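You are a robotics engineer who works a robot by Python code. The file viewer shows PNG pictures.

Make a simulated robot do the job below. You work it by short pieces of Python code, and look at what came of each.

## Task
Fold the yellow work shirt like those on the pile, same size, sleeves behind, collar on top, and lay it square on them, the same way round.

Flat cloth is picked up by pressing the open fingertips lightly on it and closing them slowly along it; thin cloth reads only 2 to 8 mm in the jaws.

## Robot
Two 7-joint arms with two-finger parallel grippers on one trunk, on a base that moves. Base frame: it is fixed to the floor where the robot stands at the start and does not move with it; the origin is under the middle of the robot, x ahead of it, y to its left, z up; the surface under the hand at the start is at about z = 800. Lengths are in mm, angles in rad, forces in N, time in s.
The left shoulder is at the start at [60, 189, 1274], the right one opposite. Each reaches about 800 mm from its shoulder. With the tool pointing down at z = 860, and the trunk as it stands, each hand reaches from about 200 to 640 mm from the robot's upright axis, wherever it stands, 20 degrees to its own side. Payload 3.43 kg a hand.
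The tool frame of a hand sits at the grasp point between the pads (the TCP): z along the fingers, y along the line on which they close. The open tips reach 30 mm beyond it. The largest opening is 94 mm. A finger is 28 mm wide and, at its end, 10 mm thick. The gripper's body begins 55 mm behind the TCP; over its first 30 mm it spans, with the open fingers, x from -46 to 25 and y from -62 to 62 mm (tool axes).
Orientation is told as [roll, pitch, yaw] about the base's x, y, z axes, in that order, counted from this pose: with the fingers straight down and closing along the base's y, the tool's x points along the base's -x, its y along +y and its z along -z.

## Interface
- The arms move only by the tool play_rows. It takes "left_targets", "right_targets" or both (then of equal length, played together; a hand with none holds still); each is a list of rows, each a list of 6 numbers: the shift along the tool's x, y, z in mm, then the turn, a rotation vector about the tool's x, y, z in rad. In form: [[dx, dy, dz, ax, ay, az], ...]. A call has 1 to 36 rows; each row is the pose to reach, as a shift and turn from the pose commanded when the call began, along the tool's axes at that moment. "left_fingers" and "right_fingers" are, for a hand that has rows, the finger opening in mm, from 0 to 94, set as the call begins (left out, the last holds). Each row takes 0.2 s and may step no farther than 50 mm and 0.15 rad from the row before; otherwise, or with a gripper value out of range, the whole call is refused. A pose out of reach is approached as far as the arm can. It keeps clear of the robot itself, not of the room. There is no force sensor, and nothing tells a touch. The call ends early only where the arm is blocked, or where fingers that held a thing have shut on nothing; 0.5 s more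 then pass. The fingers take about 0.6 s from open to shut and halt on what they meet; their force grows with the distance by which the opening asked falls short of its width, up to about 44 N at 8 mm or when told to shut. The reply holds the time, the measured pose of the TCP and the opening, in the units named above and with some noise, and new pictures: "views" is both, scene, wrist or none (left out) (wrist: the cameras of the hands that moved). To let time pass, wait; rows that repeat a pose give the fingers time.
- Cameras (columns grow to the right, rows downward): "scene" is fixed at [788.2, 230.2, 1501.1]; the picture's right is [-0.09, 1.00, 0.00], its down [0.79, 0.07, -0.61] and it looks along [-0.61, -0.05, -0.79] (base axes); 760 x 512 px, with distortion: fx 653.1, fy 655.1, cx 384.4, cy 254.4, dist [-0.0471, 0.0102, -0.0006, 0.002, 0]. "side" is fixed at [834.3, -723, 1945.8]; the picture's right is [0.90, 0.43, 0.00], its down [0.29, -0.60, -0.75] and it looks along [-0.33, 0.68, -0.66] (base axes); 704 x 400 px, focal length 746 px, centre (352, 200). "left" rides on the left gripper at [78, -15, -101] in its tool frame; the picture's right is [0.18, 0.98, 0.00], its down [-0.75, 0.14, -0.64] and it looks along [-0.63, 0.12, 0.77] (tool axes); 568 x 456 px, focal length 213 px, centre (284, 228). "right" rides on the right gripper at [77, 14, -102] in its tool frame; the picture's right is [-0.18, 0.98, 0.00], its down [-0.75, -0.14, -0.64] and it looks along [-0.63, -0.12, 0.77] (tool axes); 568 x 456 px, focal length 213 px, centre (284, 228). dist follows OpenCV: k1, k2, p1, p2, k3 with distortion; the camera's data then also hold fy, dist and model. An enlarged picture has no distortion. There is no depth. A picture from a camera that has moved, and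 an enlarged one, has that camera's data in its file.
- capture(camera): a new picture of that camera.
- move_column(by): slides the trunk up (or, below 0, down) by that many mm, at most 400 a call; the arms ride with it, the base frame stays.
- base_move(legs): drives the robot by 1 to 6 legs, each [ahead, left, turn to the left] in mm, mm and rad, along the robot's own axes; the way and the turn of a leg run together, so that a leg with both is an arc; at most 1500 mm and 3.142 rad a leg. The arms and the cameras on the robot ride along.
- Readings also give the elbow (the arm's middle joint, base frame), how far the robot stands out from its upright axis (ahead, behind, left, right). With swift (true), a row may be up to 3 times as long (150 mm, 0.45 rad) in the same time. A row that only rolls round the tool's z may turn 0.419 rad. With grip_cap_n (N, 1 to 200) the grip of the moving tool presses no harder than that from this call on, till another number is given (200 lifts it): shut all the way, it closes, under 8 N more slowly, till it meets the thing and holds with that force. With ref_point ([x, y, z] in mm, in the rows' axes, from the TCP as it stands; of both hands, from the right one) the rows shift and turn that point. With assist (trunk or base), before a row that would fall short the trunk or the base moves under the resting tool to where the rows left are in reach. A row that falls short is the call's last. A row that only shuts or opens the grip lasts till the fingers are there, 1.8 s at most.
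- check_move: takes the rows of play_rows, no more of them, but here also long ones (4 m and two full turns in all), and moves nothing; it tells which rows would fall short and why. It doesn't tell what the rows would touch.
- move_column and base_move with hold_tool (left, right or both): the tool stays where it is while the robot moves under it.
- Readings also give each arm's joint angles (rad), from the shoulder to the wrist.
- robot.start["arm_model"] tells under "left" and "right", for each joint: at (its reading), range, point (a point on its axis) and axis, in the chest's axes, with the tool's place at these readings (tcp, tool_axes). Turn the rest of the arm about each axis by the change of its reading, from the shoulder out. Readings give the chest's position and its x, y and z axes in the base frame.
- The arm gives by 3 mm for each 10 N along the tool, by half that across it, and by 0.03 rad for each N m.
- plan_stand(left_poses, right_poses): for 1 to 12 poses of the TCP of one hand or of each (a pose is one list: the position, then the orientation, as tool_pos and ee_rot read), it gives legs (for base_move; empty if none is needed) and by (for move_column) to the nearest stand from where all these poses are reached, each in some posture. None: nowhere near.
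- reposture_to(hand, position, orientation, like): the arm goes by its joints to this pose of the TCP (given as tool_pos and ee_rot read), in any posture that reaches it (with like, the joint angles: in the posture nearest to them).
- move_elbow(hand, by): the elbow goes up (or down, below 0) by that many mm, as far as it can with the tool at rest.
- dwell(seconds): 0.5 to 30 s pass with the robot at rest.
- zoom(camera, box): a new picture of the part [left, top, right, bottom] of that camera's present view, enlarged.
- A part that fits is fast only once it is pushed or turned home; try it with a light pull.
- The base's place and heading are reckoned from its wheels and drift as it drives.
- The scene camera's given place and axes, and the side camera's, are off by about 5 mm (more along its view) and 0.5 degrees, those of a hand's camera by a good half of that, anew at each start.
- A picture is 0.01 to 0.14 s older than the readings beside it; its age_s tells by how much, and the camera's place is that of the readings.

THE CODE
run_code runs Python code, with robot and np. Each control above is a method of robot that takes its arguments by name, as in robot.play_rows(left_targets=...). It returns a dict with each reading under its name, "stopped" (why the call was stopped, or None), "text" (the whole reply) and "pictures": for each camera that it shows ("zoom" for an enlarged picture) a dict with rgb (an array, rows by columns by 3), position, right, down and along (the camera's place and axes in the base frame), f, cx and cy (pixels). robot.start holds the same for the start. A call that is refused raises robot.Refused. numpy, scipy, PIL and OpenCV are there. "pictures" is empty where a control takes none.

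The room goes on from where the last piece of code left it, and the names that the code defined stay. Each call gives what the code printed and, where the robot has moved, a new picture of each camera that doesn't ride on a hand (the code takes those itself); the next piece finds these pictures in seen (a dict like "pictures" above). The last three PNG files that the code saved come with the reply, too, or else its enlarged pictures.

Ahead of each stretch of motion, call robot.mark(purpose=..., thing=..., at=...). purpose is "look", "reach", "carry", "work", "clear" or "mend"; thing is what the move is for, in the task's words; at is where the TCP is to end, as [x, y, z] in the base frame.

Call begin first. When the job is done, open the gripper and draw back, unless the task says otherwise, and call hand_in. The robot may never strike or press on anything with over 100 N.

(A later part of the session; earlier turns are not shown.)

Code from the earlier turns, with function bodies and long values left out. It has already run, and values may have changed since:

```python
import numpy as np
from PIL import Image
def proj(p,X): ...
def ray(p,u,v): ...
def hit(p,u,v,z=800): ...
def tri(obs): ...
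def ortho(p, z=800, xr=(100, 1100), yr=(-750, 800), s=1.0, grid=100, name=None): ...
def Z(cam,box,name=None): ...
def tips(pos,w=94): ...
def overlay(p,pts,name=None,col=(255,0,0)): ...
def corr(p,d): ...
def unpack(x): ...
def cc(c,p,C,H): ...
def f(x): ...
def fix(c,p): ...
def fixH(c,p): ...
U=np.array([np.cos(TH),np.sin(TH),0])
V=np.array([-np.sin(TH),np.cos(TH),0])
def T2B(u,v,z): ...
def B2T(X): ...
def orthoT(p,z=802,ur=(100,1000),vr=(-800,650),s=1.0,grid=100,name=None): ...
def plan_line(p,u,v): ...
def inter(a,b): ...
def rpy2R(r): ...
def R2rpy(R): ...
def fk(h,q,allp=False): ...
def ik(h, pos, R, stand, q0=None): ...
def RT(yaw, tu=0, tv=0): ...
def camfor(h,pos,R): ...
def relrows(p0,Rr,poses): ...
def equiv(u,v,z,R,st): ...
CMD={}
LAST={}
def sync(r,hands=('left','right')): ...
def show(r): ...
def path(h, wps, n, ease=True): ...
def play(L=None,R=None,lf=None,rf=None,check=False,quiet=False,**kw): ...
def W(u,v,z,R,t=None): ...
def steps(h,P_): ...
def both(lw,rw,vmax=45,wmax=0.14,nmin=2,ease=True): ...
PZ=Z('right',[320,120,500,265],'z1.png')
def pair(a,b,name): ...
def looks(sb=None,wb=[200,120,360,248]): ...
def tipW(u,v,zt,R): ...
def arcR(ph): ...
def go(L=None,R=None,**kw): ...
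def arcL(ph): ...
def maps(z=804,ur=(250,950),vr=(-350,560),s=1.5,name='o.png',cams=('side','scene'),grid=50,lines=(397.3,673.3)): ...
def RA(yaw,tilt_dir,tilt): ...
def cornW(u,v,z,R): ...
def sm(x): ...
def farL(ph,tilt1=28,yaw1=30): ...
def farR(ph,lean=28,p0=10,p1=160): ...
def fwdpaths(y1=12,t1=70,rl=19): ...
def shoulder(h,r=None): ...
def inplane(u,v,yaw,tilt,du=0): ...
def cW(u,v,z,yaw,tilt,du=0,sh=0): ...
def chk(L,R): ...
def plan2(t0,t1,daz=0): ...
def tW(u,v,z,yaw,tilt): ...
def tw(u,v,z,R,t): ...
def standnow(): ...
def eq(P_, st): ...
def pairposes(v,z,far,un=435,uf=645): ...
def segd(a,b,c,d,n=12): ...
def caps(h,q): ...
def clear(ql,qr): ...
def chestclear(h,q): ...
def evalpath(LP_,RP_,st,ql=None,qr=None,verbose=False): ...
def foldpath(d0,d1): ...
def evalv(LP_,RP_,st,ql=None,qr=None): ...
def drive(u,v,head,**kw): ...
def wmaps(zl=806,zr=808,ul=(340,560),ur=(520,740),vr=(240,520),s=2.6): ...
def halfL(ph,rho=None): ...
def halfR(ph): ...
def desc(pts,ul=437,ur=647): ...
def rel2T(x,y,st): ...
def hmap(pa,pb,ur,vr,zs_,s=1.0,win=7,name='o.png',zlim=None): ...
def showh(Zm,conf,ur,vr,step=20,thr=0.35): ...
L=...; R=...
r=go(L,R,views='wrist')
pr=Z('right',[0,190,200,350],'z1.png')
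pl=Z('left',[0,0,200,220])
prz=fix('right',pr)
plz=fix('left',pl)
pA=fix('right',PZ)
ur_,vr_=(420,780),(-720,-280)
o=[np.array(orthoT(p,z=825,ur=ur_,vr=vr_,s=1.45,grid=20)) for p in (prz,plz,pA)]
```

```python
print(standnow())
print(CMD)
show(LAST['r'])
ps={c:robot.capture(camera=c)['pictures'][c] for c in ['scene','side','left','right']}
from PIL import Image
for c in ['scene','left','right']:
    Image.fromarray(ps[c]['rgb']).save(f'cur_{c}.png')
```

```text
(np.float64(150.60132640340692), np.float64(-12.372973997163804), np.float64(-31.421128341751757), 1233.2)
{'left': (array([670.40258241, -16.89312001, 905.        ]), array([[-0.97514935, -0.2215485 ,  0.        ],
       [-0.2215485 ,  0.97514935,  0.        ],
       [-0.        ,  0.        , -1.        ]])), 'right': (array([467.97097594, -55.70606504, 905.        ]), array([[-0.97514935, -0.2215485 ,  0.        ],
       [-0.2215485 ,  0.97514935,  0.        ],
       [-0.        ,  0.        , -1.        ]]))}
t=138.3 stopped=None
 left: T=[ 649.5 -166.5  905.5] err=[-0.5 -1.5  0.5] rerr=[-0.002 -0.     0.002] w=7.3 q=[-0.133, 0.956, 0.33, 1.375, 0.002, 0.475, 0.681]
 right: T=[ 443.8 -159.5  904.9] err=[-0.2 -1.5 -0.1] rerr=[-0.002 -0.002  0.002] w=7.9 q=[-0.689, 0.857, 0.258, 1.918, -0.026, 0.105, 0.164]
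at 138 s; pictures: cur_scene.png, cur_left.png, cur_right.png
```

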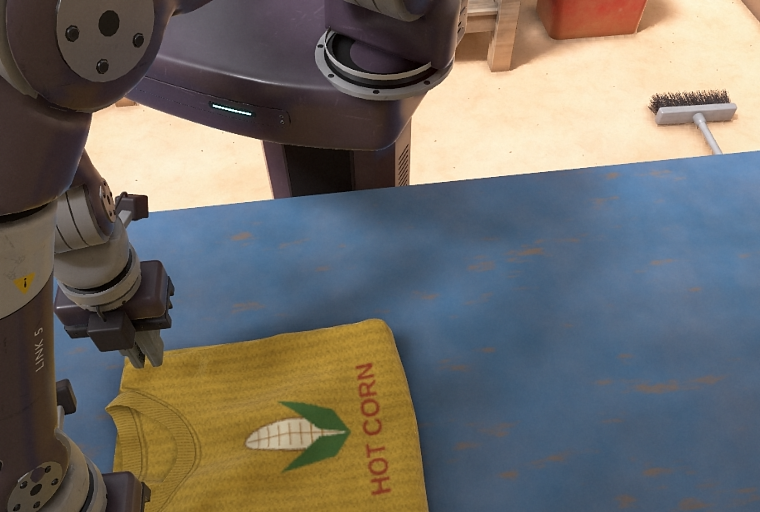

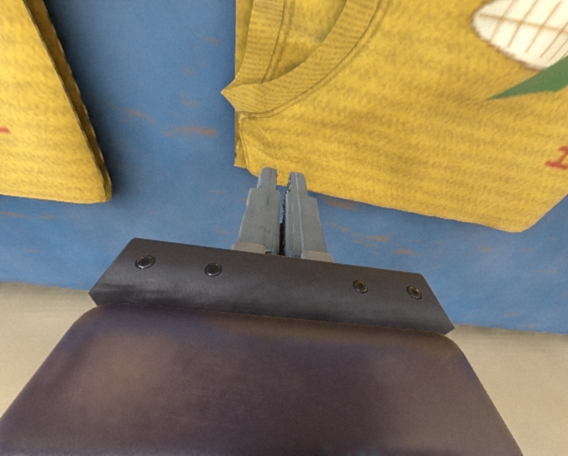

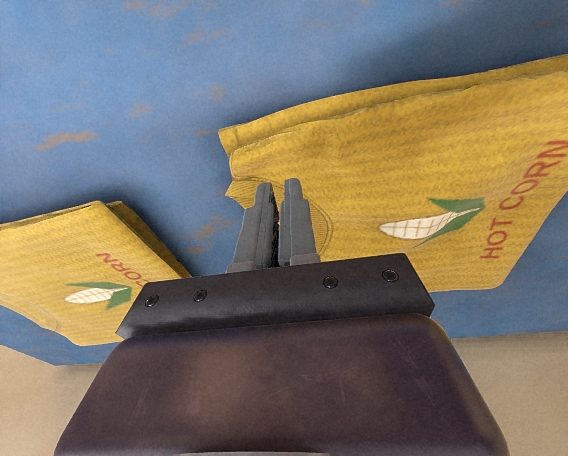

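```python
pl=fix('left',ps['left']) ; pr=fix('right',ps['right'])
a=orthoT(pl,z=815,ur=(380,760),vr=(-420,160),s=1.6,grid=50)
b=orthoT(pr,z=815,ur=(380,760),vr=(-420,160),s=1.6,grid=50)
print(type(a), getattr(a,'shape',None), getattr(a,'size',None))
Image.fromarray(np.asarray(a)).save('ma.png'); Image.fromarray(np.asarray(b)).save('mb.png')
```

```text
<class 'PIL.Image.Image'> None (928, 608)
at 138 s; pictures: ma.png, mb.png
```

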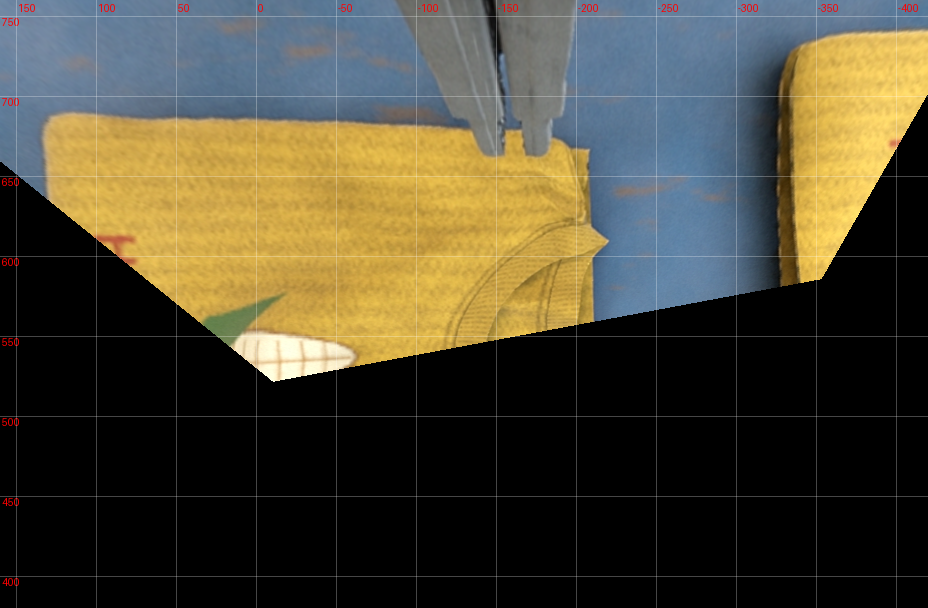

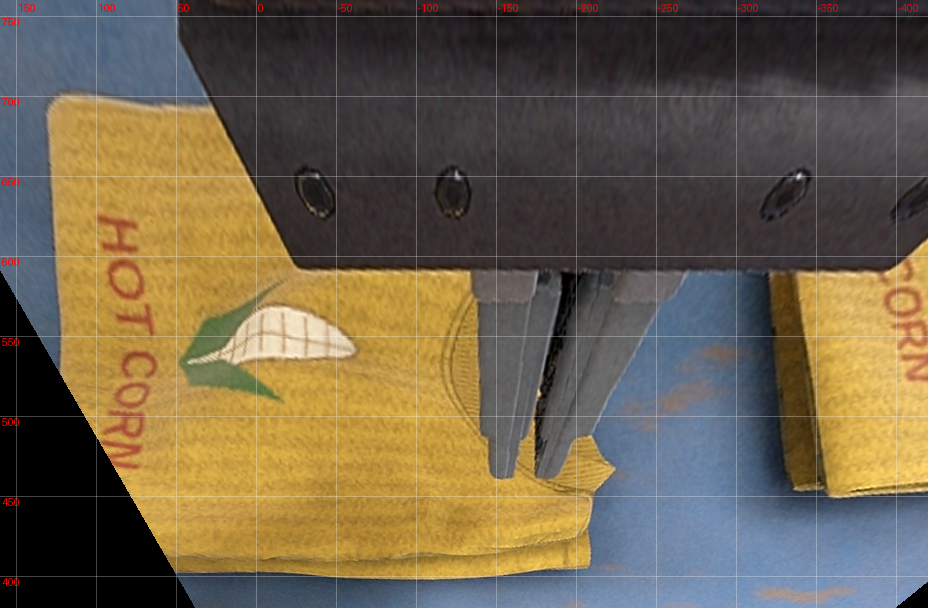

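```python
robot.mark(purpose='reach',thing='folded yellow work shirt, both shoulder corners',at=[float(x) for x in tipW(440,-147,815,RT(0))[0]])
L,R=both([tipW(649,-150,850,RT(0)),tipW(648,-143,818,RT(0))],[tipW(441,-151,850,RT(0)),tipW(440,-147,818,RT(0))],vmax=20)
print(len(L))
r=go(L,R,lf=76,rf=76,views='wrist')
pair(r['pictures']['left']['rgb'],r['pictures']['right']['rgb'],'w.png') if False else None
Image.fromarray(np.hstack([r['pictures']['left']['rgb'],r['pictures']['right']['rgb']])).save('w.png')
```

```text
4
t=139.6 stopped=None
 left: T=[ 647.7 -144.3  848.1] err=[-0.3 -1.3  0.1] rerr=[-0.001  0.004  0.002] w=75.7 q=[-0.094, 1.079, 0.37, 1.318, 0.005, 0.377, 0.642]
 right: T=[ 439.3 -148.4  847.9] err=[-0.7 -1.4 -0.1] rerr=[-0.     0.002  0.002] w=76.1 q=[-0.721, 1.018, 0.298, 1.798, -0.042, 0.03, 0.211]
at 140 s; pictures: scene, side, w.png
```

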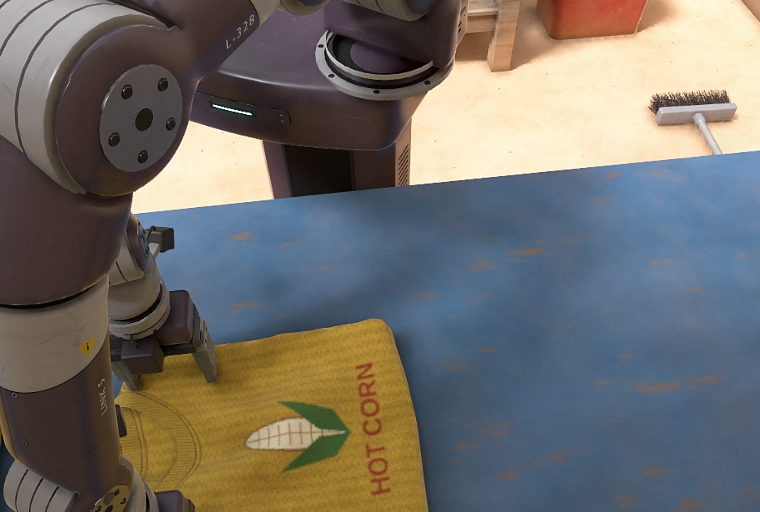

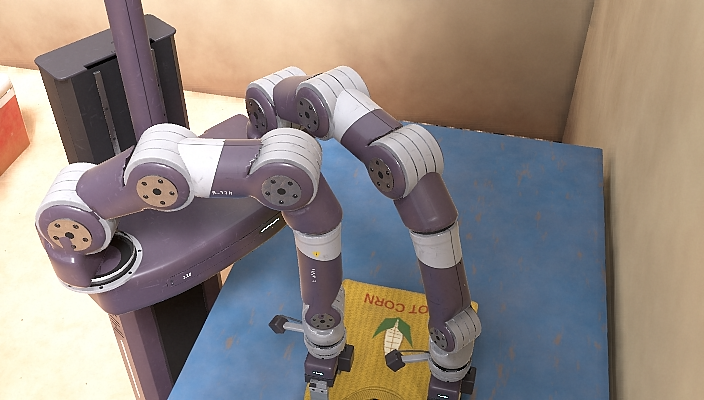

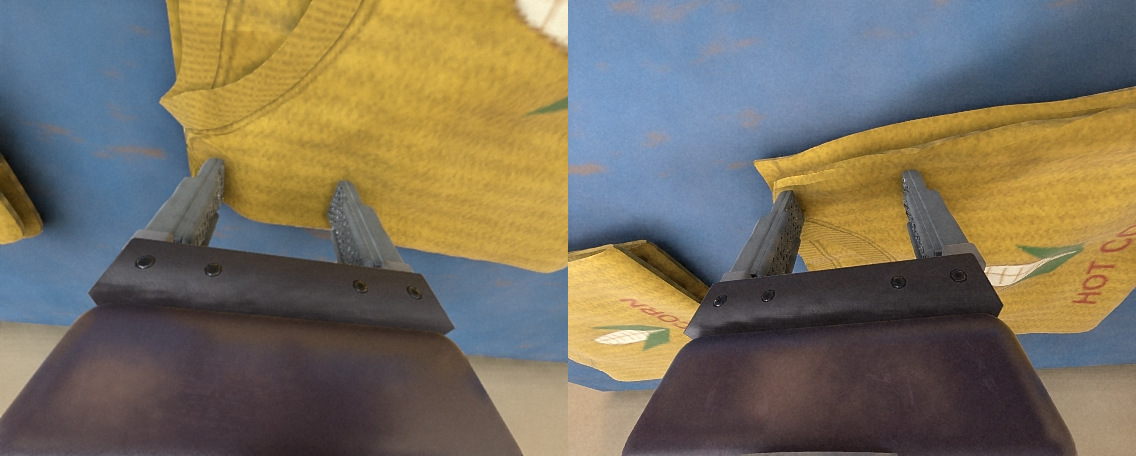

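```python
L,R=both([tipW(648,-143,807,RT(0))],[tipW(440,-147,807,RT(0))],vmax=8)
print(len(L))
r=go(L,R,views='wrist')
Image.fromarray(np.hstack([r['pictures']['left']['rgb'],r['pictures']['right']['rgb']])).save('w.png')
```

```text
2
t=140.5 stopped=None
 left: T=[ 648.  -144.4  840.1] err=[ 0.  -1.4  3.1] rerr=[0.001 0.002 0.004] w=75.7 q=[-0.096, 1.108, 0.368, 1.293, -0.003, 0.374, 0.651]
 right: T=[ 439.4 -147.4  839.3] err=[-0.6 -0.4  2.3] rerr=[0.    0.    0.002] w=76.1 q=[-0.721, 1.045, 0.304, 1.77, -0.045, 0.023, 0.215]
at 141 s; pictures: scene, side, w.png
```

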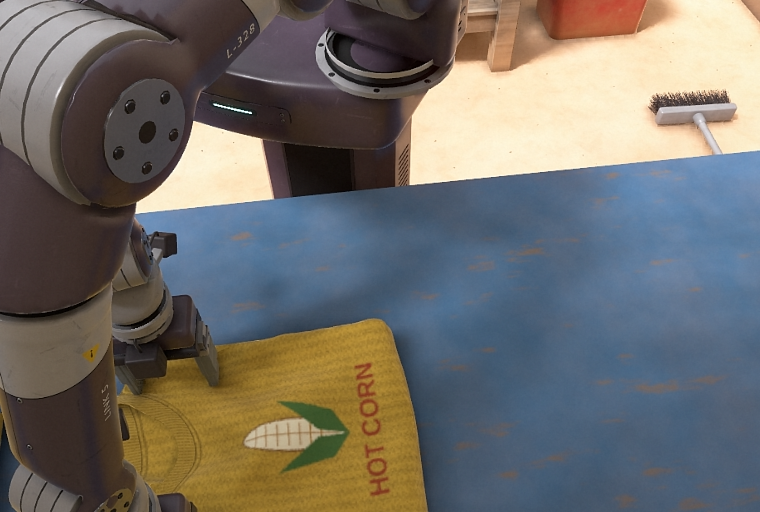

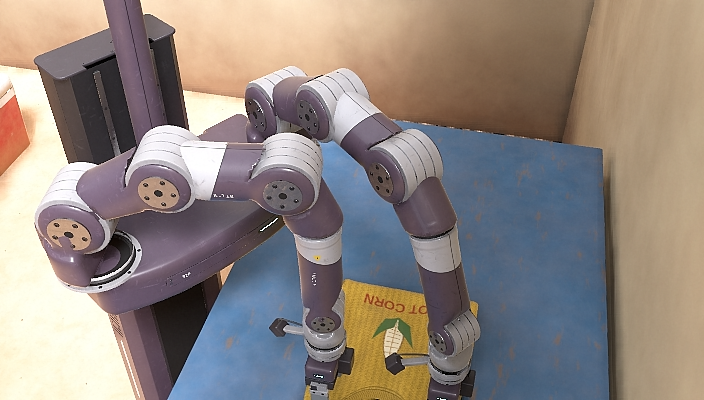

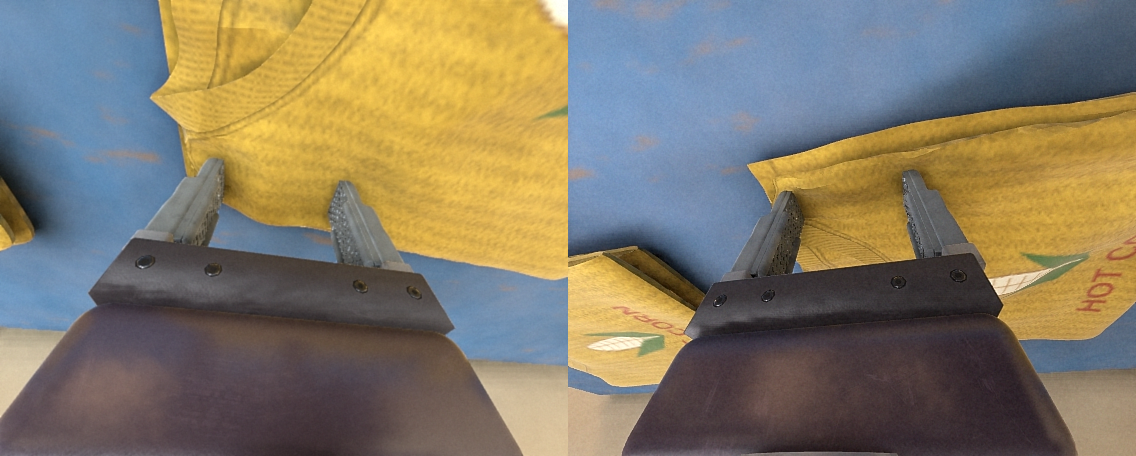

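```python
L,R=both([tipW(648,-125,807.5,RT(0))],[tipW(440,-129,807,RT(0))],vmax=7,ease=False)
print(len(L))
r=go(L,R,lf=40,rf=40,grip_cap_n=7,views='wrist')
Image.fromarray(np.hstack([r['pictures']['left']['rgb'],r['pictures']['right']['rgb']])).save('w.png')
za=Z('left',[180,100,380,260],'za.png'); zb=Z('right',[180,100,380,260],'zb.png')
```

```text
3
t=143.0 stopped=None
 left: T=[ 647.3 -126.6  840. ] err=[-0.7 -1.6  2.5] rerr=[-0.002 -0.002  0.004] w=60.7 q=[-0.063, 1.075, 0.394, 1.339, 0.0, 0.33, 0.616]
 right: T=[ 439.3 -129.7  839.3] err=[-0.7 -0.7  2.3] rerr=[ 0.    -0.002  0.006] w=61.6 q=[-0.773, 1.045, 0.304, 1.759, -0.04, 0.031, 0.26]
at 144 s; pictures: scene, side, w.png, za.png, zb.png
```

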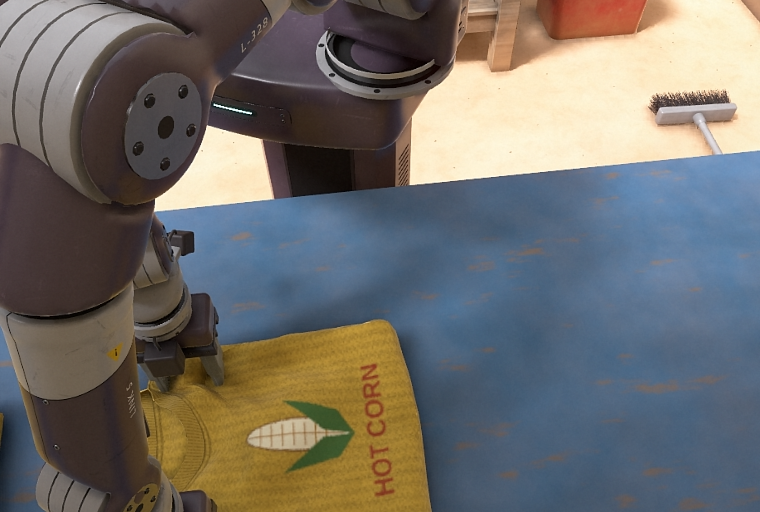

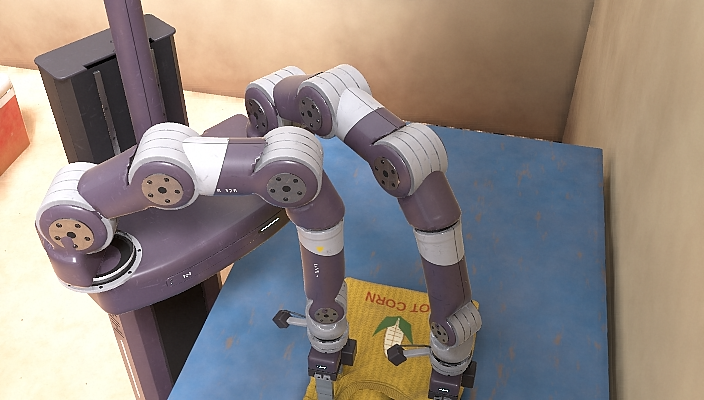

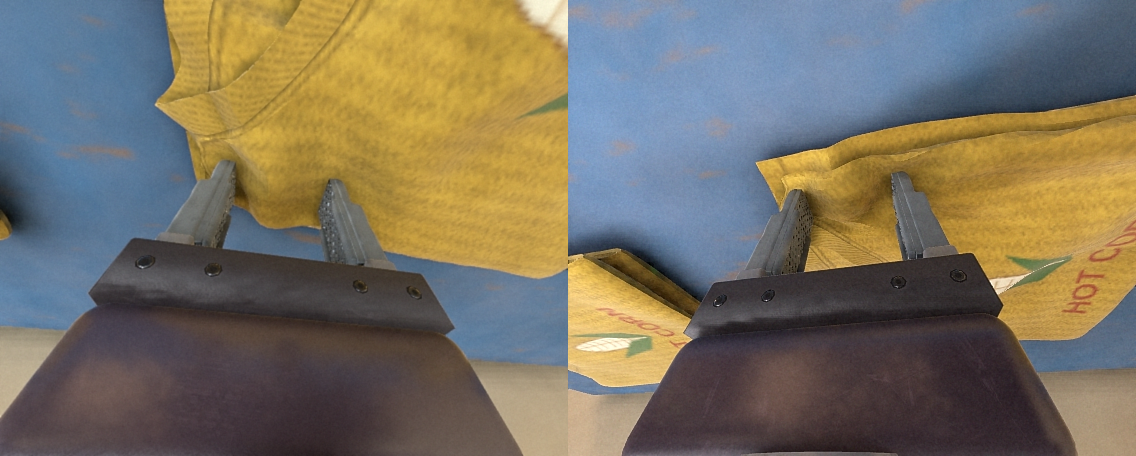

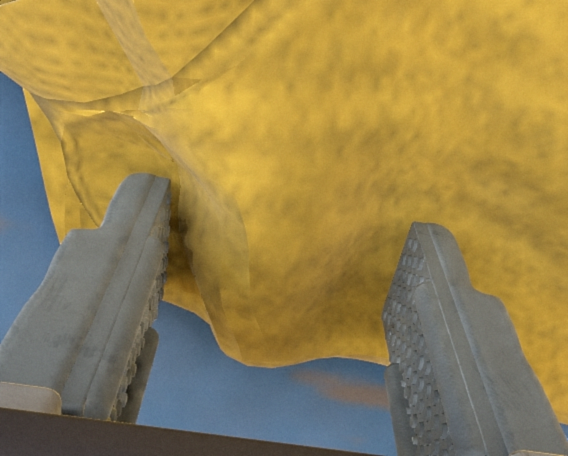

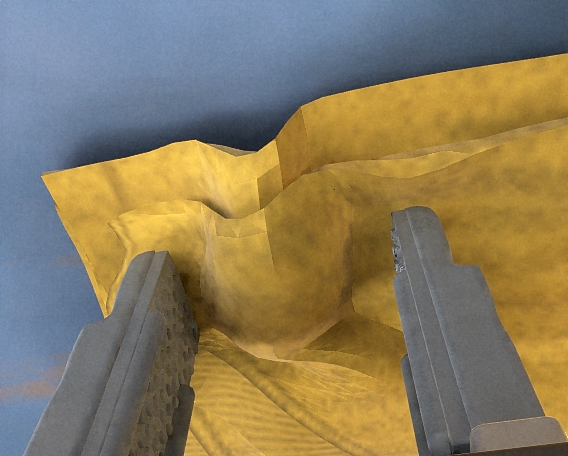

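```python
L,R=both([tipW(648,-115,807.5,RT(0))],[tipW(440,-119,807,RT(0))],vmax=4,ease=False)
print(len(L))
r=go(L,R,lf=32,rf=32,grip_cap_n=16,views='wrist')
Image.fromarray(np.hstack([r['pictures']['left']['rgb'],r['pictures']['right']['rgb']])).save('w.png')
za=Z('left',[180,100,380,260],'za.png'); zb=Z('right',[180,100,380,260],'zb.png')
```

```text
3
STOPPED time: 146.4
left_tool_pos: [658.1, 28.6, 841.9]
left_ee_rot: [-0.005, -0.003, 0.223]
left_grip_width: 30.8
left_joint angles: [-0.044, 1.054, 0.408, 1.363, 0.005, 0.309, 0.588]
left_elbow: [545.9, 72.1, 1294.2]
right_tool_pos: [455.4, -20.4, 841.5]
right_ee_rot: [0.002, -0.003, 0.224]
right_grip_width: 31.0
right_joint angles: [-0.798, 1.04, 0.298, 1.763, 0.017, 0.035, 0.23]
right_elbow: [413.1, -42.3, 1316.0]
left joints allow a turn about the tool's z of: [3.491, -2.269]
right joints allow a turn about the tool's z of: [5.585, -6.109]
trunk travel left (down, up): [-805.0, 185.0]
robot x, y, heading: [149.6, 21.3, -0.325]
stands out: [520.0, 250.0, 260.0, 280.0]
chest position: [151.7, 20.7, 1232.9]
chest axes: [[0.9473, -0.3203, -0.0016], [0.3203, 0.9473, -0.0006], [0.0017, 0.0001, 1.0]]
stopped in row 3 (left hand): the held thing left the tool; the commanded pose is now the measured one
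t=146.4 stopped=stopped in row 3 (left hand): the held thing left the tool; the commanded pose is now the measured one
 left: T=[ 648.1 -117.9  841.9] err=[ 0.1 -2.9  4.4] rerr=[-0.004 -0.004 -0.   ] w=30.8 q=[-0.044, 1.054, 0.408, 1.363, 0.005, 0.309, 0.588]
 right: T=[ 439.6 -120.8  841.5] err=[-0.4 -1.8  4.5] rerr=[ 0.003 -0.002  0.001] w=31.0 q=[-0.798, 1.04, 0.298, 1.763, 0.017, 0.035, 0.23]
at 146 s; pictures: scene, side, w.png, za.png, zb.png
```

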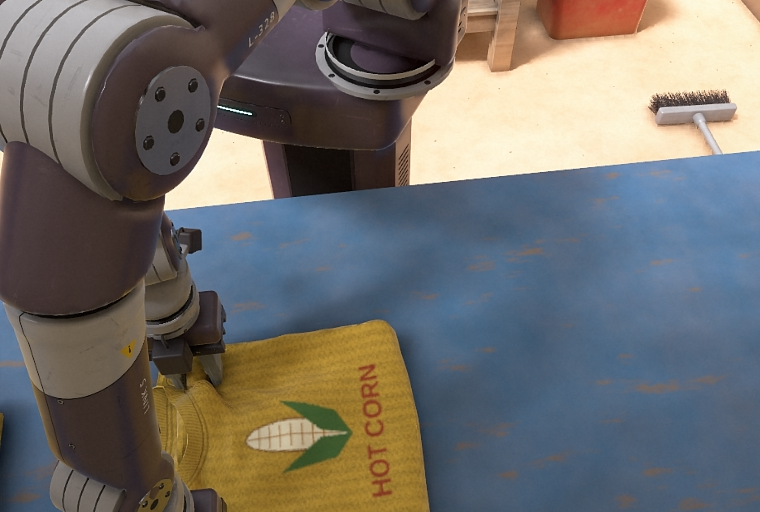

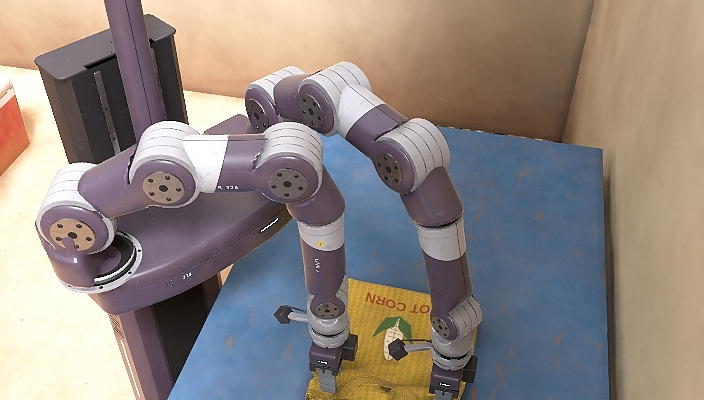

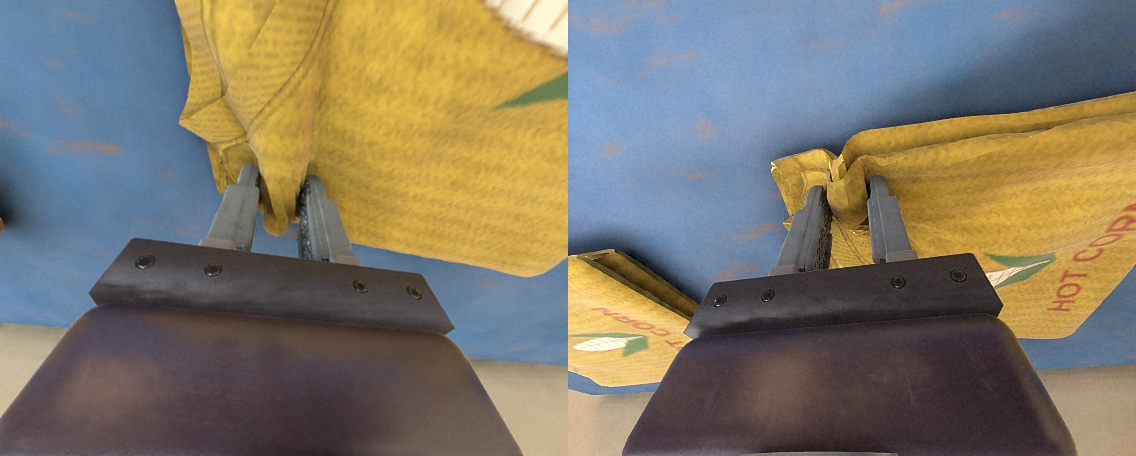

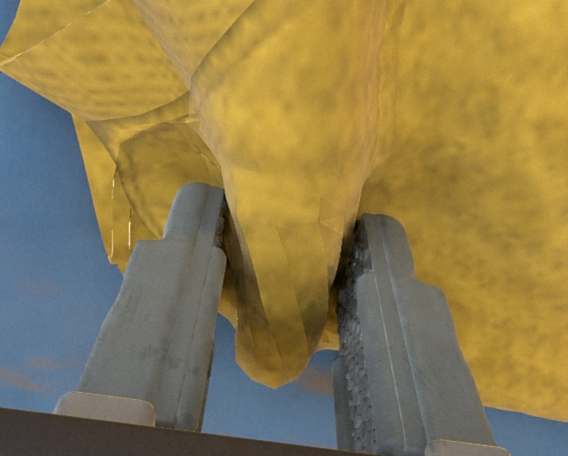

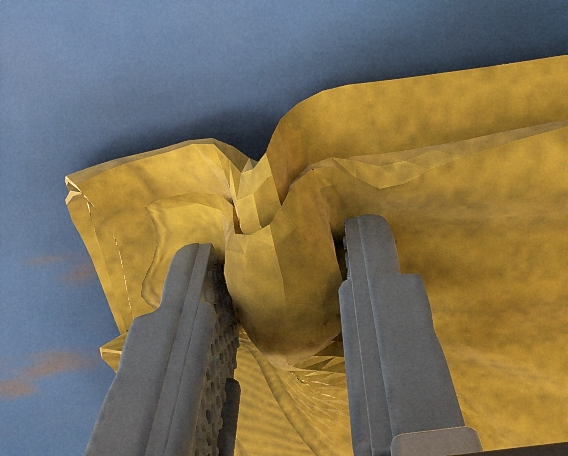

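```python
print(B2T(CMD['left'][0]),B2T(CMD['right'][0]))
sync(r)
print(B2T(CMD['left'][0]),B2T(CMD['right'][0]))
L,R=both([tipW(648,-109,808,RT(0))],[tipW(440,-113,807.5,RT(0))],vmax=4,ease=False)
print(len(L))
r=go(L,R,lf=0,rf=0,grip_cap_n=40,views='wrist')
Image.fromarray(np.hstack([r['pictures']['left']['rgb'],r['pictures']['right']['rgb']])).save('w.png')
za=Z('left',[180,100,380,260],'za.png'); zb=Z('right',[180,100,380,260],'zb.png')
```

```text
[ 648.  -115.   837.5] [ 440. -119.  837.]
[ 648.0820771  -117.91179475  841.9       ] [ 439.5634266  -120.78623264  841.5       ]
3
t=147.7 stopped=None
 left: T=[ 648.2 -110.6  842.9] err=[ 0.2 -1.6  4.9] rerr=[-0.     0.002  0.004] w=11.9 q=[-0.026, 1.052, 0.41, 1.367, 0.005, 0.312, 0.576]
 right: T=[ 441.3 -113.2  840.7] err=[ 1.3 -0.2  3.2] rerr=[ 0.004 -0.009 -0.005] w=12.1 q=[-0.817, 1.052, 0.291, 1.747, -0.024, 0.042, 0.297]
at 148 s; pictures: scene, side, w.png, za.png, zb.png
```

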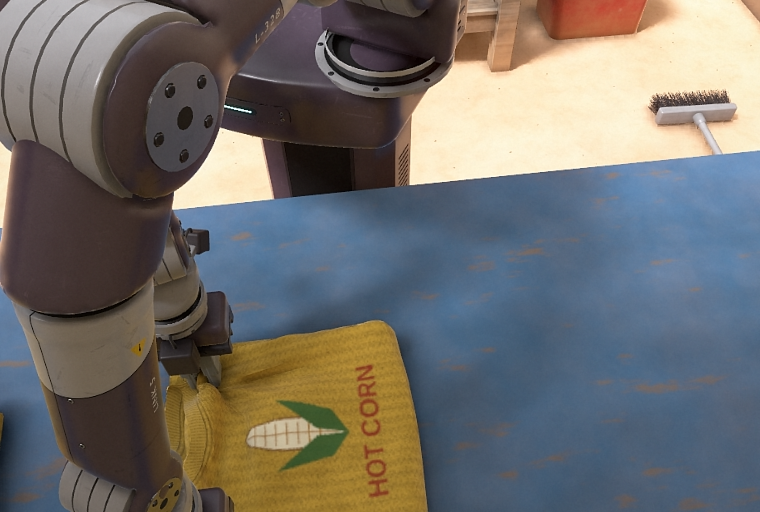

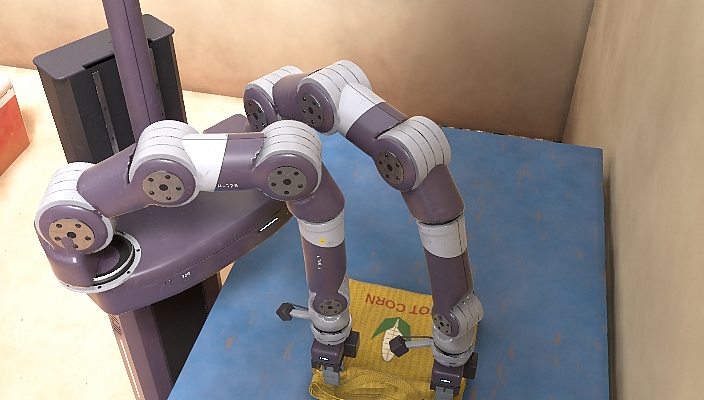

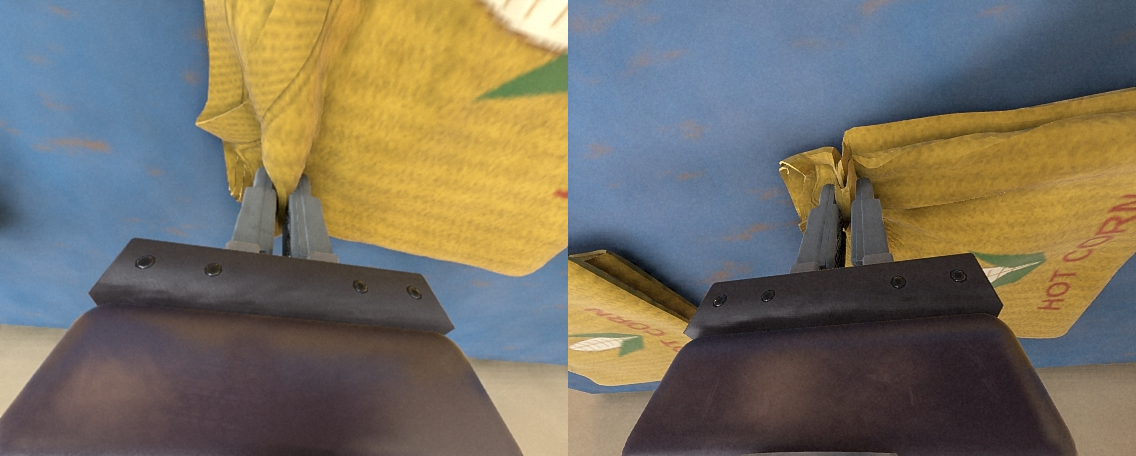

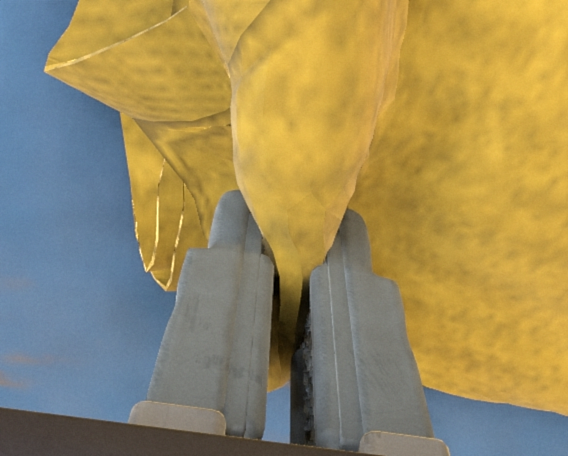

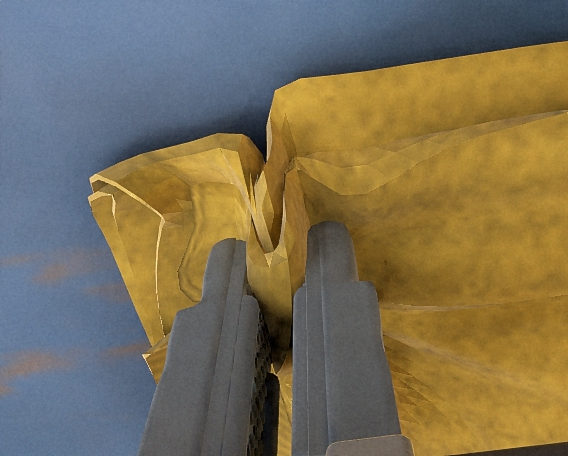

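```python
import time
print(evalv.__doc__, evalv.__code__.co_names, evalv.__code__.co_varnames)
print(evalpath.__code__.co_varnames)
t=time.time()
out=evalv([tipW(648,-110,870,RT(0))],[tipW(440,-113,870,RT(0))],standnow())
print(out,time.time()-t)
```

```text
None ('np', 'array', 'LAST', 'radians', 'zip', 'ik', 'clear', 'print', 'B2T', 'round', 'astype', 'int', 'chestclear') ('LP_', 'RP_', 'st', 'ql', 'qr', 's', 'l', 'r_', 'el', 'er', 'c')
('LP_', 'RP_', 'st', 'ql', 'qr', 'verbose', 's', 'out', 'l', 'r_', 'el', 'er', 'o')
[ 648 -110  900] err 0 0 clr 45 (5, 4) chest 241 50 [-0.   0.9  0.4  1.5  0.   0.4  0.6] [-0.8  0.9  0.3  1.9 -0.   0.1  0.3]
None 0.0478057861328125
at 148 s; pictures: none, as the robot has not moved
```

```python
def laypath(tv=0,Lf=(709,-552),Rf=(502,-571),yaw=4.6):
    a=np.radians(yaw); back=np.array([-np.sin(a),np.cos(a)])
    pts=[(195,205),(150,175),(100,135),(55,90),(20,45),(3,15),(0,0),(-33,0),(-33,70)]
    Lp=[tipW(*(np.array(Lf)+back*b),840+h,RT(yaw,0,tv)) for b,h in pts]
    Rp=[tipW(*(np.array(Rf)+back*b),840+h,RT(yaw,0,tv)) for b,h in pts]
    return Lp,Rp
for st in [(150,-380,-31,1233+170),(150,-400,-31,1233+130),(150,-400,-38,1233+150)]:
    print(st)
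    evalv(*laypath(),st)
```

```text
(150, -380, -31, 1403)
[ 693 -358 1075] err 0 0 clr 45 (5, 4) chest 247 47 [0.3 0.9 0.4 1.5 0.  0.4 0.3] [-1.   1.   0.1  1.6  0.   0.4  0.4]
[ 697 -402 1045] err 0 0 clr 45 (5, 4) chest 249 81 [0.2 1.  0.4 1.4 0.  0.4 0.4] [-0.9  1.1  0.2  1.6  0.   0.3  0.3]
[ 701 -452 1005] err 0 0 clr 45 (5, 4) chest 233 119 [0.1 1.2 0.3 1.2 0.  0.4 0.5] [-0.8  1.2  0.2  1.5 -0.   0.2  0.2]
[ 705 -497  960] err 0 0 clr 45 (5, 4) chest 209 133 [-0.   1.4  0.2  1.   0.   0.5  0.6] [-0.7  1.3  0.2  1.4 -0.   0.2  0.1]
[ 707 -532  915] err 0 0 clr 45 (5, 4) chest 184 137 [-0.1  1.7  0.1  0.7  0.   0.7  0.7] [-0.6  1.4  0.2  1.3 -0.   0.2 -0. ]
[ 709 -549  885] err 4 0 clr 42 (5, 4) chest 151 134 [-0.1  2.1 -0.2  0.3  0.   0.9  0.7] [-0.6  1.6  0.2  1.2 -0.   0.2 -0.1]
[ 709 -552  870] err 12 0 clr 36 (5, 4) chest 147 129 [-0.1  2.1 -0.2  0.3  0.   0.8  0.7] [-0.5  1.6  0.2  1.2 -0.   0.2 -0.1]
[ 712 -585  870] err 28 0 clr 25 (5, 4) chest 146 142 [-0.1  2.1 -0.2  0.3  0.   0.8  0.8] [-0.5  1.6  0.1  1.1 -0.   0.2 -0.2]
[ 712 -585  940] err 0 0 clr 45 (5, 4) chest 170 167 [-0.1  2.  -0.2  0.5  0.   0.9  0.8] [-0.5  1.4  0.2  1.4 -0.   0.2 -0.2]
(150, -400, -31, 1363)
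[ 693 -358 1075] err 0 0 clr 42 (1, 3) chest 240 32 [0.3 0.8 0.4 1.6 0.  0.4 0.3] [-1.1  1.   0.1  1.6  0.   0.5  0.4]
[ 697 -402 1045] err 0 0 clr 45 (5, 4) chest 257 56 [0.2 0.9 0.4 1.5 0.  0.4 0.4] [-1.   1.   0.2  1.6  0.   0.4  0.3]
[ 701 -452 1005] err 0 0 clr 45 (5, 4) chest 248 95 [0.1 1.  0.3 1.3 0.  0.4 0.5] [-0.8  1.1  0.2  1.6 -0.   0.3  0.2]
[ 705 -497  960] err 0 0 clr 45 (5, 4) chest 227 131 [0.  1.2 0.3 1.1 0.  0.5 0.6] [-0.7  1.2  0.2  1.5 -0.   0.2  0.1]
[ 707 -532  915] err 0 0 clr 45 (5, 4) chest 204 139 [-0.   1.5  0.2  0.9  0.   0.6  0.6] [-0.6  1.3  0.2  1.4 -0.   0.2  0. ]
[ 709 -549  885] err 0 0 clr 45 (5, 4) chest 188 139 [-0.1  1.7  0.1  0.7  0.   0.6  0.7] [-0.6  1.4  0.2  1.3 -0.   0.2 -0. ]
[ 709 -552  870] err 0 0 clr 45 (5, 4) chest 182 136 [-0.1  1.8  0.1  0.6  0.   0.7  0.7] [-0.6  1.5  0.2  1.3 -0.   0.2 -0. ]
[ 712 -585  870] err 1 0 clr 43 (5, 4) chest 158 150 [-0.1  2.1 -0.2  0.4  0.   0.9  0.7] [-0.5  1.5  0.2  1.3 -0.   0.2 -0.1]
[ 712 -585  940] err 0 0 clr 45 (5, 4) chest 202 169 [-0.1  1.6 -0.1  0.9  0.   0.7  0.7] [-0.5  1.2  0.2  1.5 -0.   0.2 -0.1]
(150, -400, -38, 1383)
[ 693 -358 1075] err 0 0 clr 29 (1, 3) chest 215 18 [0.5 0.8 0.4 1.6 0.  0.3 0.3] [-1.1  1.   0.1  1.5  0.   0.5  0.4]
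[ 697 -402 1045] err 0 0 clr 45 (5, 4) chest 242 53 [0.4 0.9 0.4 1.5 0.  0.3 0.4] [-1.   1.1  0.1  1.5  0.   0.4  0.3]
[ 701 -452 1005] err 0 0 clr 45 (5, 4) chest 245 99 [0.3 1.  0.4 1.4 0.  0.3 0.5] [-0.9  1.2  0.2  1.5  0.   0.3  0.2]
[ 705 -497  960] err 0 0 clr 45 (5, 4) chest 228 111 [0.2 1.2 0.3 1.2 0.  0.4 0.6] [-0.8  1.3  0.2  1.4 -0.   0.3  0.1]
[ 707 -532  915] err 0 0 clr 45 (5, 4) chest 208 116 [0.1 1.5 0.2 1.  0.  0.5 0.6] [-0.7  1.4  0.2  1.3 -0.   0.3  0. ]
[ 709 -549  885] err 0 0 clr 45 (5, 4) chest 195 113 [0.1 1.6 0.2 0.8 0.  0.5 0.7] [-0.7  1.5  0.1  1.2 -0.   0.3 -0. ]
[ 709 -552  870] err 0 0 clr 45 (5, 4) chest 189 107 [0.1 1.7 0.1 0.7 0.  0.6 0.7] [-0.7  1.6  0.1  1.1 -0.   0.3 -0. ]
[ 712 -585  870] err 0 0 clr 45 (5, 4) chest 178 121 [ 0.   1.9 -0.   0.5  0.   0.7  0.7] [-0.6  1.6  0.1  1.1 -0.   0.3 -0.1]
[ 712 -585  940] err 0 0 clr 45 (5, 4) chest 208 149 [0.  1.5 0.1 0.9 0.  0.6 0.7] [-0.6  1.3  0.2  1.3 -0.   0.3 -0.1]
at 148 s; pictures: none, as the robot has not moved
```

```python
def laypath(tv=0,Lf=(709,-552),Rf=(502,-571),yaw=4.6,pts=[(160,180),(100,135),(55,90),(20,45),(0,0),(-33,0),(-33,70)]):
    a=np.radians(yaw); back=np.array([-np.sin(a),np.cos(a)])
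    Lp=[tipW(*(np.array(Lf)+back*b),840+h,RT(yaw,0,tv)) for b,h in pts]
    Rp=[tipW(*(np.array(Rf)+back*b),840+h,RT(yaw,0,tv)) for b,h in pts]
    return Lp,Rp
for st,tv in [((150,-385,-31,1233+90),0),((150,-385,-31,1233+100),-15),((150,-400,-31,1233+100),-25)]:
    print(st,tv)
    evalv(*laypath(tv),st)
print('lift')
evalv([tipW(655,-105,850,RT(1)),tipW(675,-70,890,RT(3)),tipW(696,-20,925,RT(4.6))],[tipW(447,-111,850,RT(1)),tipW(467,-83,890,RT(3)),tipW(489,-39,925,RT(4.6))],standnow())
```

```text
(150, -385, -31, 1323) 0
[ 696 -393 1050] err 0 0 clr 45 (5, 4) chest 257 54 [0.2 0.8 0.4 1.5 0.  0.5 0.4] [-0.9  0.9  0.1  1.7  0.   0.4  0.3]
[ 701 -452 1005] err 0 0 clr 45 (5, 4) chest 259 86 [0.1 0.9 0.3 1.4 0.  0.5 0.5] [-0.8  0.9  0.2  1.7 -0.   0.3  0.2]
[ 705 -497  960] err 0 0 clr 45 (5, 4) chest 238 124 [0.  1.1 0.3 1.2 0.  0.5 0.6] [-0.7  1.1  0.2  1.6 -0.   0.3  0.1]
[ 707 -532  915] err 0 0 clr 45 (5, 4) chest 215 154 [-0.1  1.4  0.2  1.   0.   0.6  0.7] [-0.6  1.2  0.2  1.5 -0.   0.2 -0. ]
[ 709 -552  870] err 0 0 clr 45 (5, 4) chest 193 153 [-0.1  1.6  0.1  0.8  0.   0.7  0.7] [-0.6  1.3  0.2  1.4 -0.   0.2 -0.1]
[ 712 -585  870] err 0 0 clr 45 (5, 4) chest 179 168 [-0.1  1.8 -0.   0.6  0.   0.8  0.8] [-0.5  1.3  0.2  1.4 -0.   0.2 -0.1]
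[ 712 -585  940] err 0 0 clr 45 (5, 4) chest 209 180 [-0.1  1.5  0.1  0.9  0.   0.8  0.8] [-0.5  1.1  0.2  1.6 -0.   0.2 -0.1]
(150, -385, -31, 1333) -15
[ 696 -385 1049] err 0 0 clr 45 (5, 4) chest 246 40 [ 0.4  0.6  0.6  1.4  0.6  0.5 -0.3] [-1.1  1.   0.1  1.6 -0.4  0.7  0.8]
[ 701 -445 1004] err 0 0 clr 45 (5, 4) chest 246 76 [ 0.2  0.8  0.6  1.3  0.6  0.4 -0.2] [-0.9  1.   0.2  1.6 -0.5  0.5  0.8]
[ 705 -489  959] err 0 0 clr 45 (5, 4) chest 231 115 [ 0.1  1.   0.5  1.1  0.6  0.4 -0.1] [-0.8  1.1  0.2  1.5 -0.6  0.4  0.8]
[ 707 -524  914] err 0 0 clr 45 (5, 4) chest 213 121 [0.1 1.3 0.4 1.  0.6 0.4 0. ] [-0.8  1.2  0.3  1.4 -0.7  0.4  0.8]
[ 709 -544  869] err 0 0 clr 45 (5, 4) chest 195 120 [0.  1.5 0.3 0.8 0.5 0.5 0.1] [-0.7  1.4  0.3  1.3 -0.8  0.4  0.8]
[ 712 -577  869] err 0 0 clr 45 (5, 4) chest 190 135 [-0.   1.6  0.2  0.7  0.4  0.5  0.3] [-0.6  1.4  0.3  1.3 -0.8  0.4  0.8]
[ 712 -577  939] err 0 0 clr 45 (5, 4) chest 215 152 [-0.   1.3  0.3  0.9  0.5  0.5  0.3] [-0.6  1.1  0.3  1.5 -0.8  0.4  0.8]
(150, -400, -31, 1333) -25
[ 696 -380 1047] err 0 0 clr 25 (1, 3) chest 226 27 [ 0.5  0.6  0.8  1.3  0.8  0.6 -0.6] [-1.2  1.1  0.1  1.4 -0.4  0.9  0.9]
[ 701 -440 1002] err 0 0 clr 45 (5, 4) chest 228 67 [ 0.3  0.8  0.8  1.2  0.9  0.5 -0.6] [-1.1  1.1  0.1  1.4 -0.6  0.7  0.9]
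[ 705 -484  957] err 0 0 clr 45 (5, 4) chest 217 87 [ 0.2  0.9  0.7  1.   1.   0.5 -0.5] [-1.   1.2  0.2  1.4 -0.7  0.6  1. ]
[ 707 -519  912] err 0 0 clr 45 (5, 4) chest 202 93 [ 0.2  1.2  0.6  0.9  1.   0.5 -0.4] [-0.9  1.3  0.2  1.3 -0.8  0.6  1. ]
[ 709 -539  867] err 0 0 clr 45 (5, 4) chest 189 90 [ 0.1  1.4  0.5  0.7  1.   0.5 -0.4] [-0.8  1.5  0.2  1.2 -0.8  0.6  1. ]
[ 712 -572  867] err 0 0 clr 45 (5, 4) chest 188 106 [ 0.1  1.5  0.4  0.7  0.9  0.5 -0.2] [-0.8  1.4  0.2  1.2 -0.9  0.5  1. ]
[ 712 -572  937] err 0 0 clr 45 (5, 4) chest 211 125 [ 0.1  1.2  0.5  0.9  0.9  0.5 -0.2] [-0.8  1.2  0.2  1.4 -0.9  0.5  1. ]
lift
[ 655 -105  880] err 0 0 clr 45 (5, 4) chest 240 66 [-0.   1.   0.4  1.4  0.   0.4  0.6] [-0.8  1.   0.3  1.8 -0.   0.1  0.2]
[675 -70 920] err 0 0 clr 45 (5, 4) chest 251 53 [0.1 0.8 0.4 1.5 0.  0.4 0.5] [-0.9  0.9  0.2  1.8  0.   0.3  0.3]
[696 -20 955] err 0 0 clr 45 (5, 4) chest 255 53 [0.2 0.8 0.4 1.5 0.  0.5 0.4] [-1.   0.9  0.1  1.7  0.   0.4  0.3]
at 148 s; pictures: none, as the robot has not moved
```

```python
robot.mark(purpose='carry',thing='folded yellow work shirt, onto the pile',at=[float(x) for x in tipW(502,-571,840,RT(4.6))[0]])
L,R=both([tipW(652,-107,850,RT(1)),tipW(673,-72,893,RT(3)),tipW(695.5,-21,927,RT(4.6))],[tipW(444.5,-113,850,RT(1)),tipW(466,-86,893,RT(3)),tipW(489,-40,927,RT(4.6))],vmax=22)
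print(len(L))
r=go(L,R,views='wrist')
if r:
    Image.fromarray(np.hstack([r['pictures']['left']['rgb'],r['pictures']['right']['rgb']])).save('w.png')
    za=Z('scene',[150,250,480,512],'za.png'); zb=Z('side',[270,250,510,400],'zb.png')
```

```text
10
t=150.2 stopped=None
 left: T=[695.1 -19.8 955.9] err=[-0.4  1.2 -1.1] rerr=[ 0.003  0.001 -0.006] w=11.4 q=[0.213, 0.737, 0.382, 1.562, -0.009, 0.461, 0.421]
 right: T=[489.6 -39.4 955.9] err=[ 0.6  0.6 -1.1] rerr=[ 0.001 -0.004 -0.002] w=11.7 q=[-0.956, 0.86, 0.143, 1.705, -0.002, 0.426, 0.332]
at 150 s; pictures: scene, side, w.png, za.png, zb.png
```

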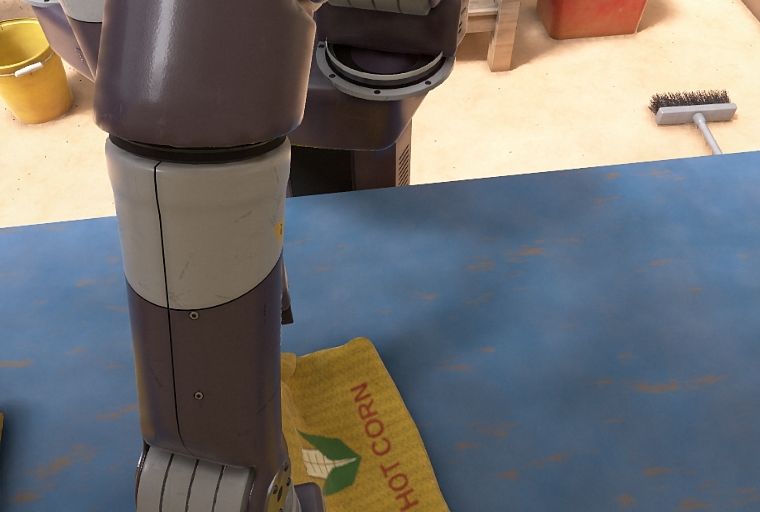

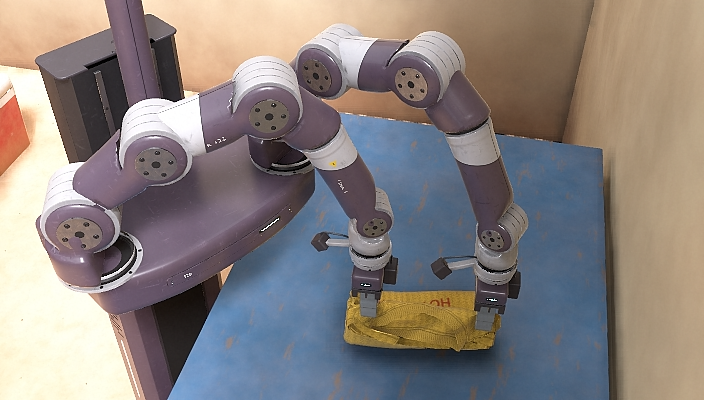

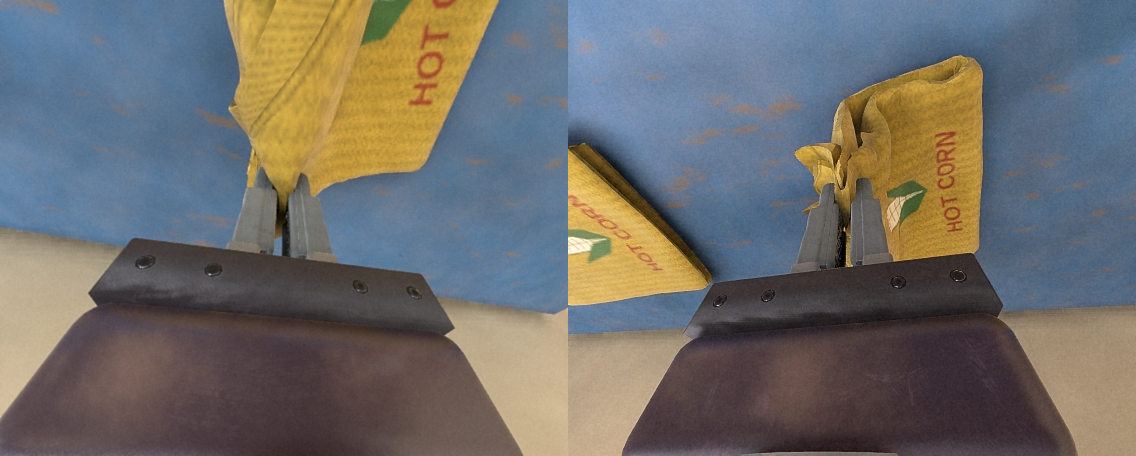

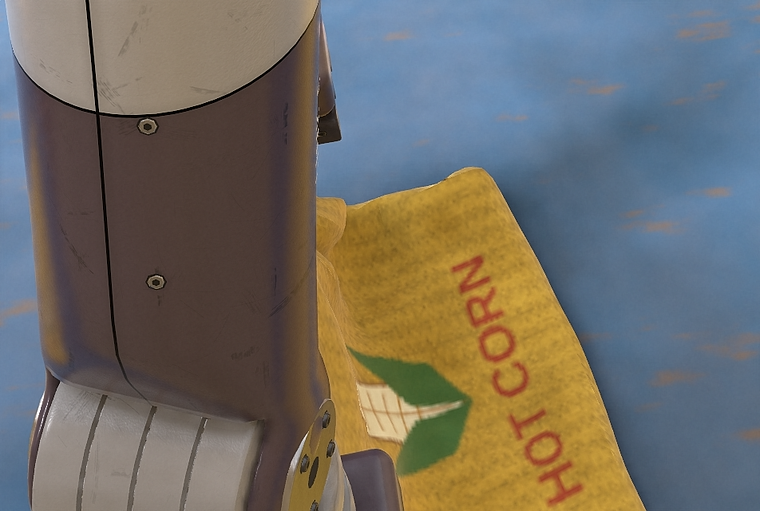

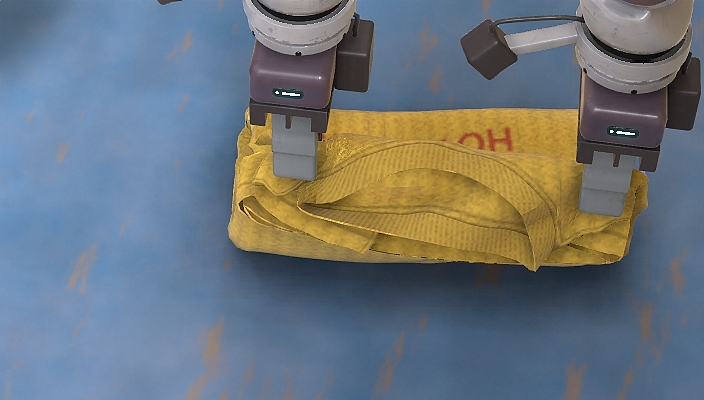

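```python
p=fix('scene',seen['scene'])
for px in [(45,122),(72,100),(15,118)]:
    print(B2T(hit(p,px[0],px[1],0)).round())
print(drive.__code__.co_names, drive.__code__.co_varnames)
r=robot.move_column(by=100)
sync(r); LAST['r']=r
show(r)
print(standnow())
ps={c:robot.capture(camera=c)['pictures'][c] for c in ['left','right']}
Image.fromarray(np.hstack([ps['left']['rgb'],ps['right']['rgb']])).save('w.png')
```

```text
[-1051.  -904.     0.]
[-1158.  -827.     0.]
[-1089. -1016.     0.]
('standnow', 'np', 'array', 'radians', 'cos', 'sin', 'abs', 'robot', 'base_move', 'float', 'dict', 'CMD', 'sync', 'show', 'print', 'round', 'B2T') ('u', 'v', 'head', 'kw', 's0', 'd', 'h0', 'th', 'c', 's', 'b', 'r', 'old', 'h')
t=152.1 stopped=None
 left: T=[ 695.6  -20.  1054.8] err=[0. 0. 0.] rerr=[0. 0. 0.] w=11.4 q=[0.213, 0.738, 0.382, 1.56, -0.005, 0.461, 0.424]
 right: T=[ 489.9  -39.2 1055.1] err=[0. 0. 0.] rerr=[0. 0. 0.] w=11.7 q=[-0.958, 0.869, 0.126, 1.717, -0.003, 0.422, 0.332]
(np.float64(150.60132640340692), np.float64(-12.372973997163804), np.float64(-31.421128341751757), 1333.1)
at 152 s; pictures: scene, side, w.png
```

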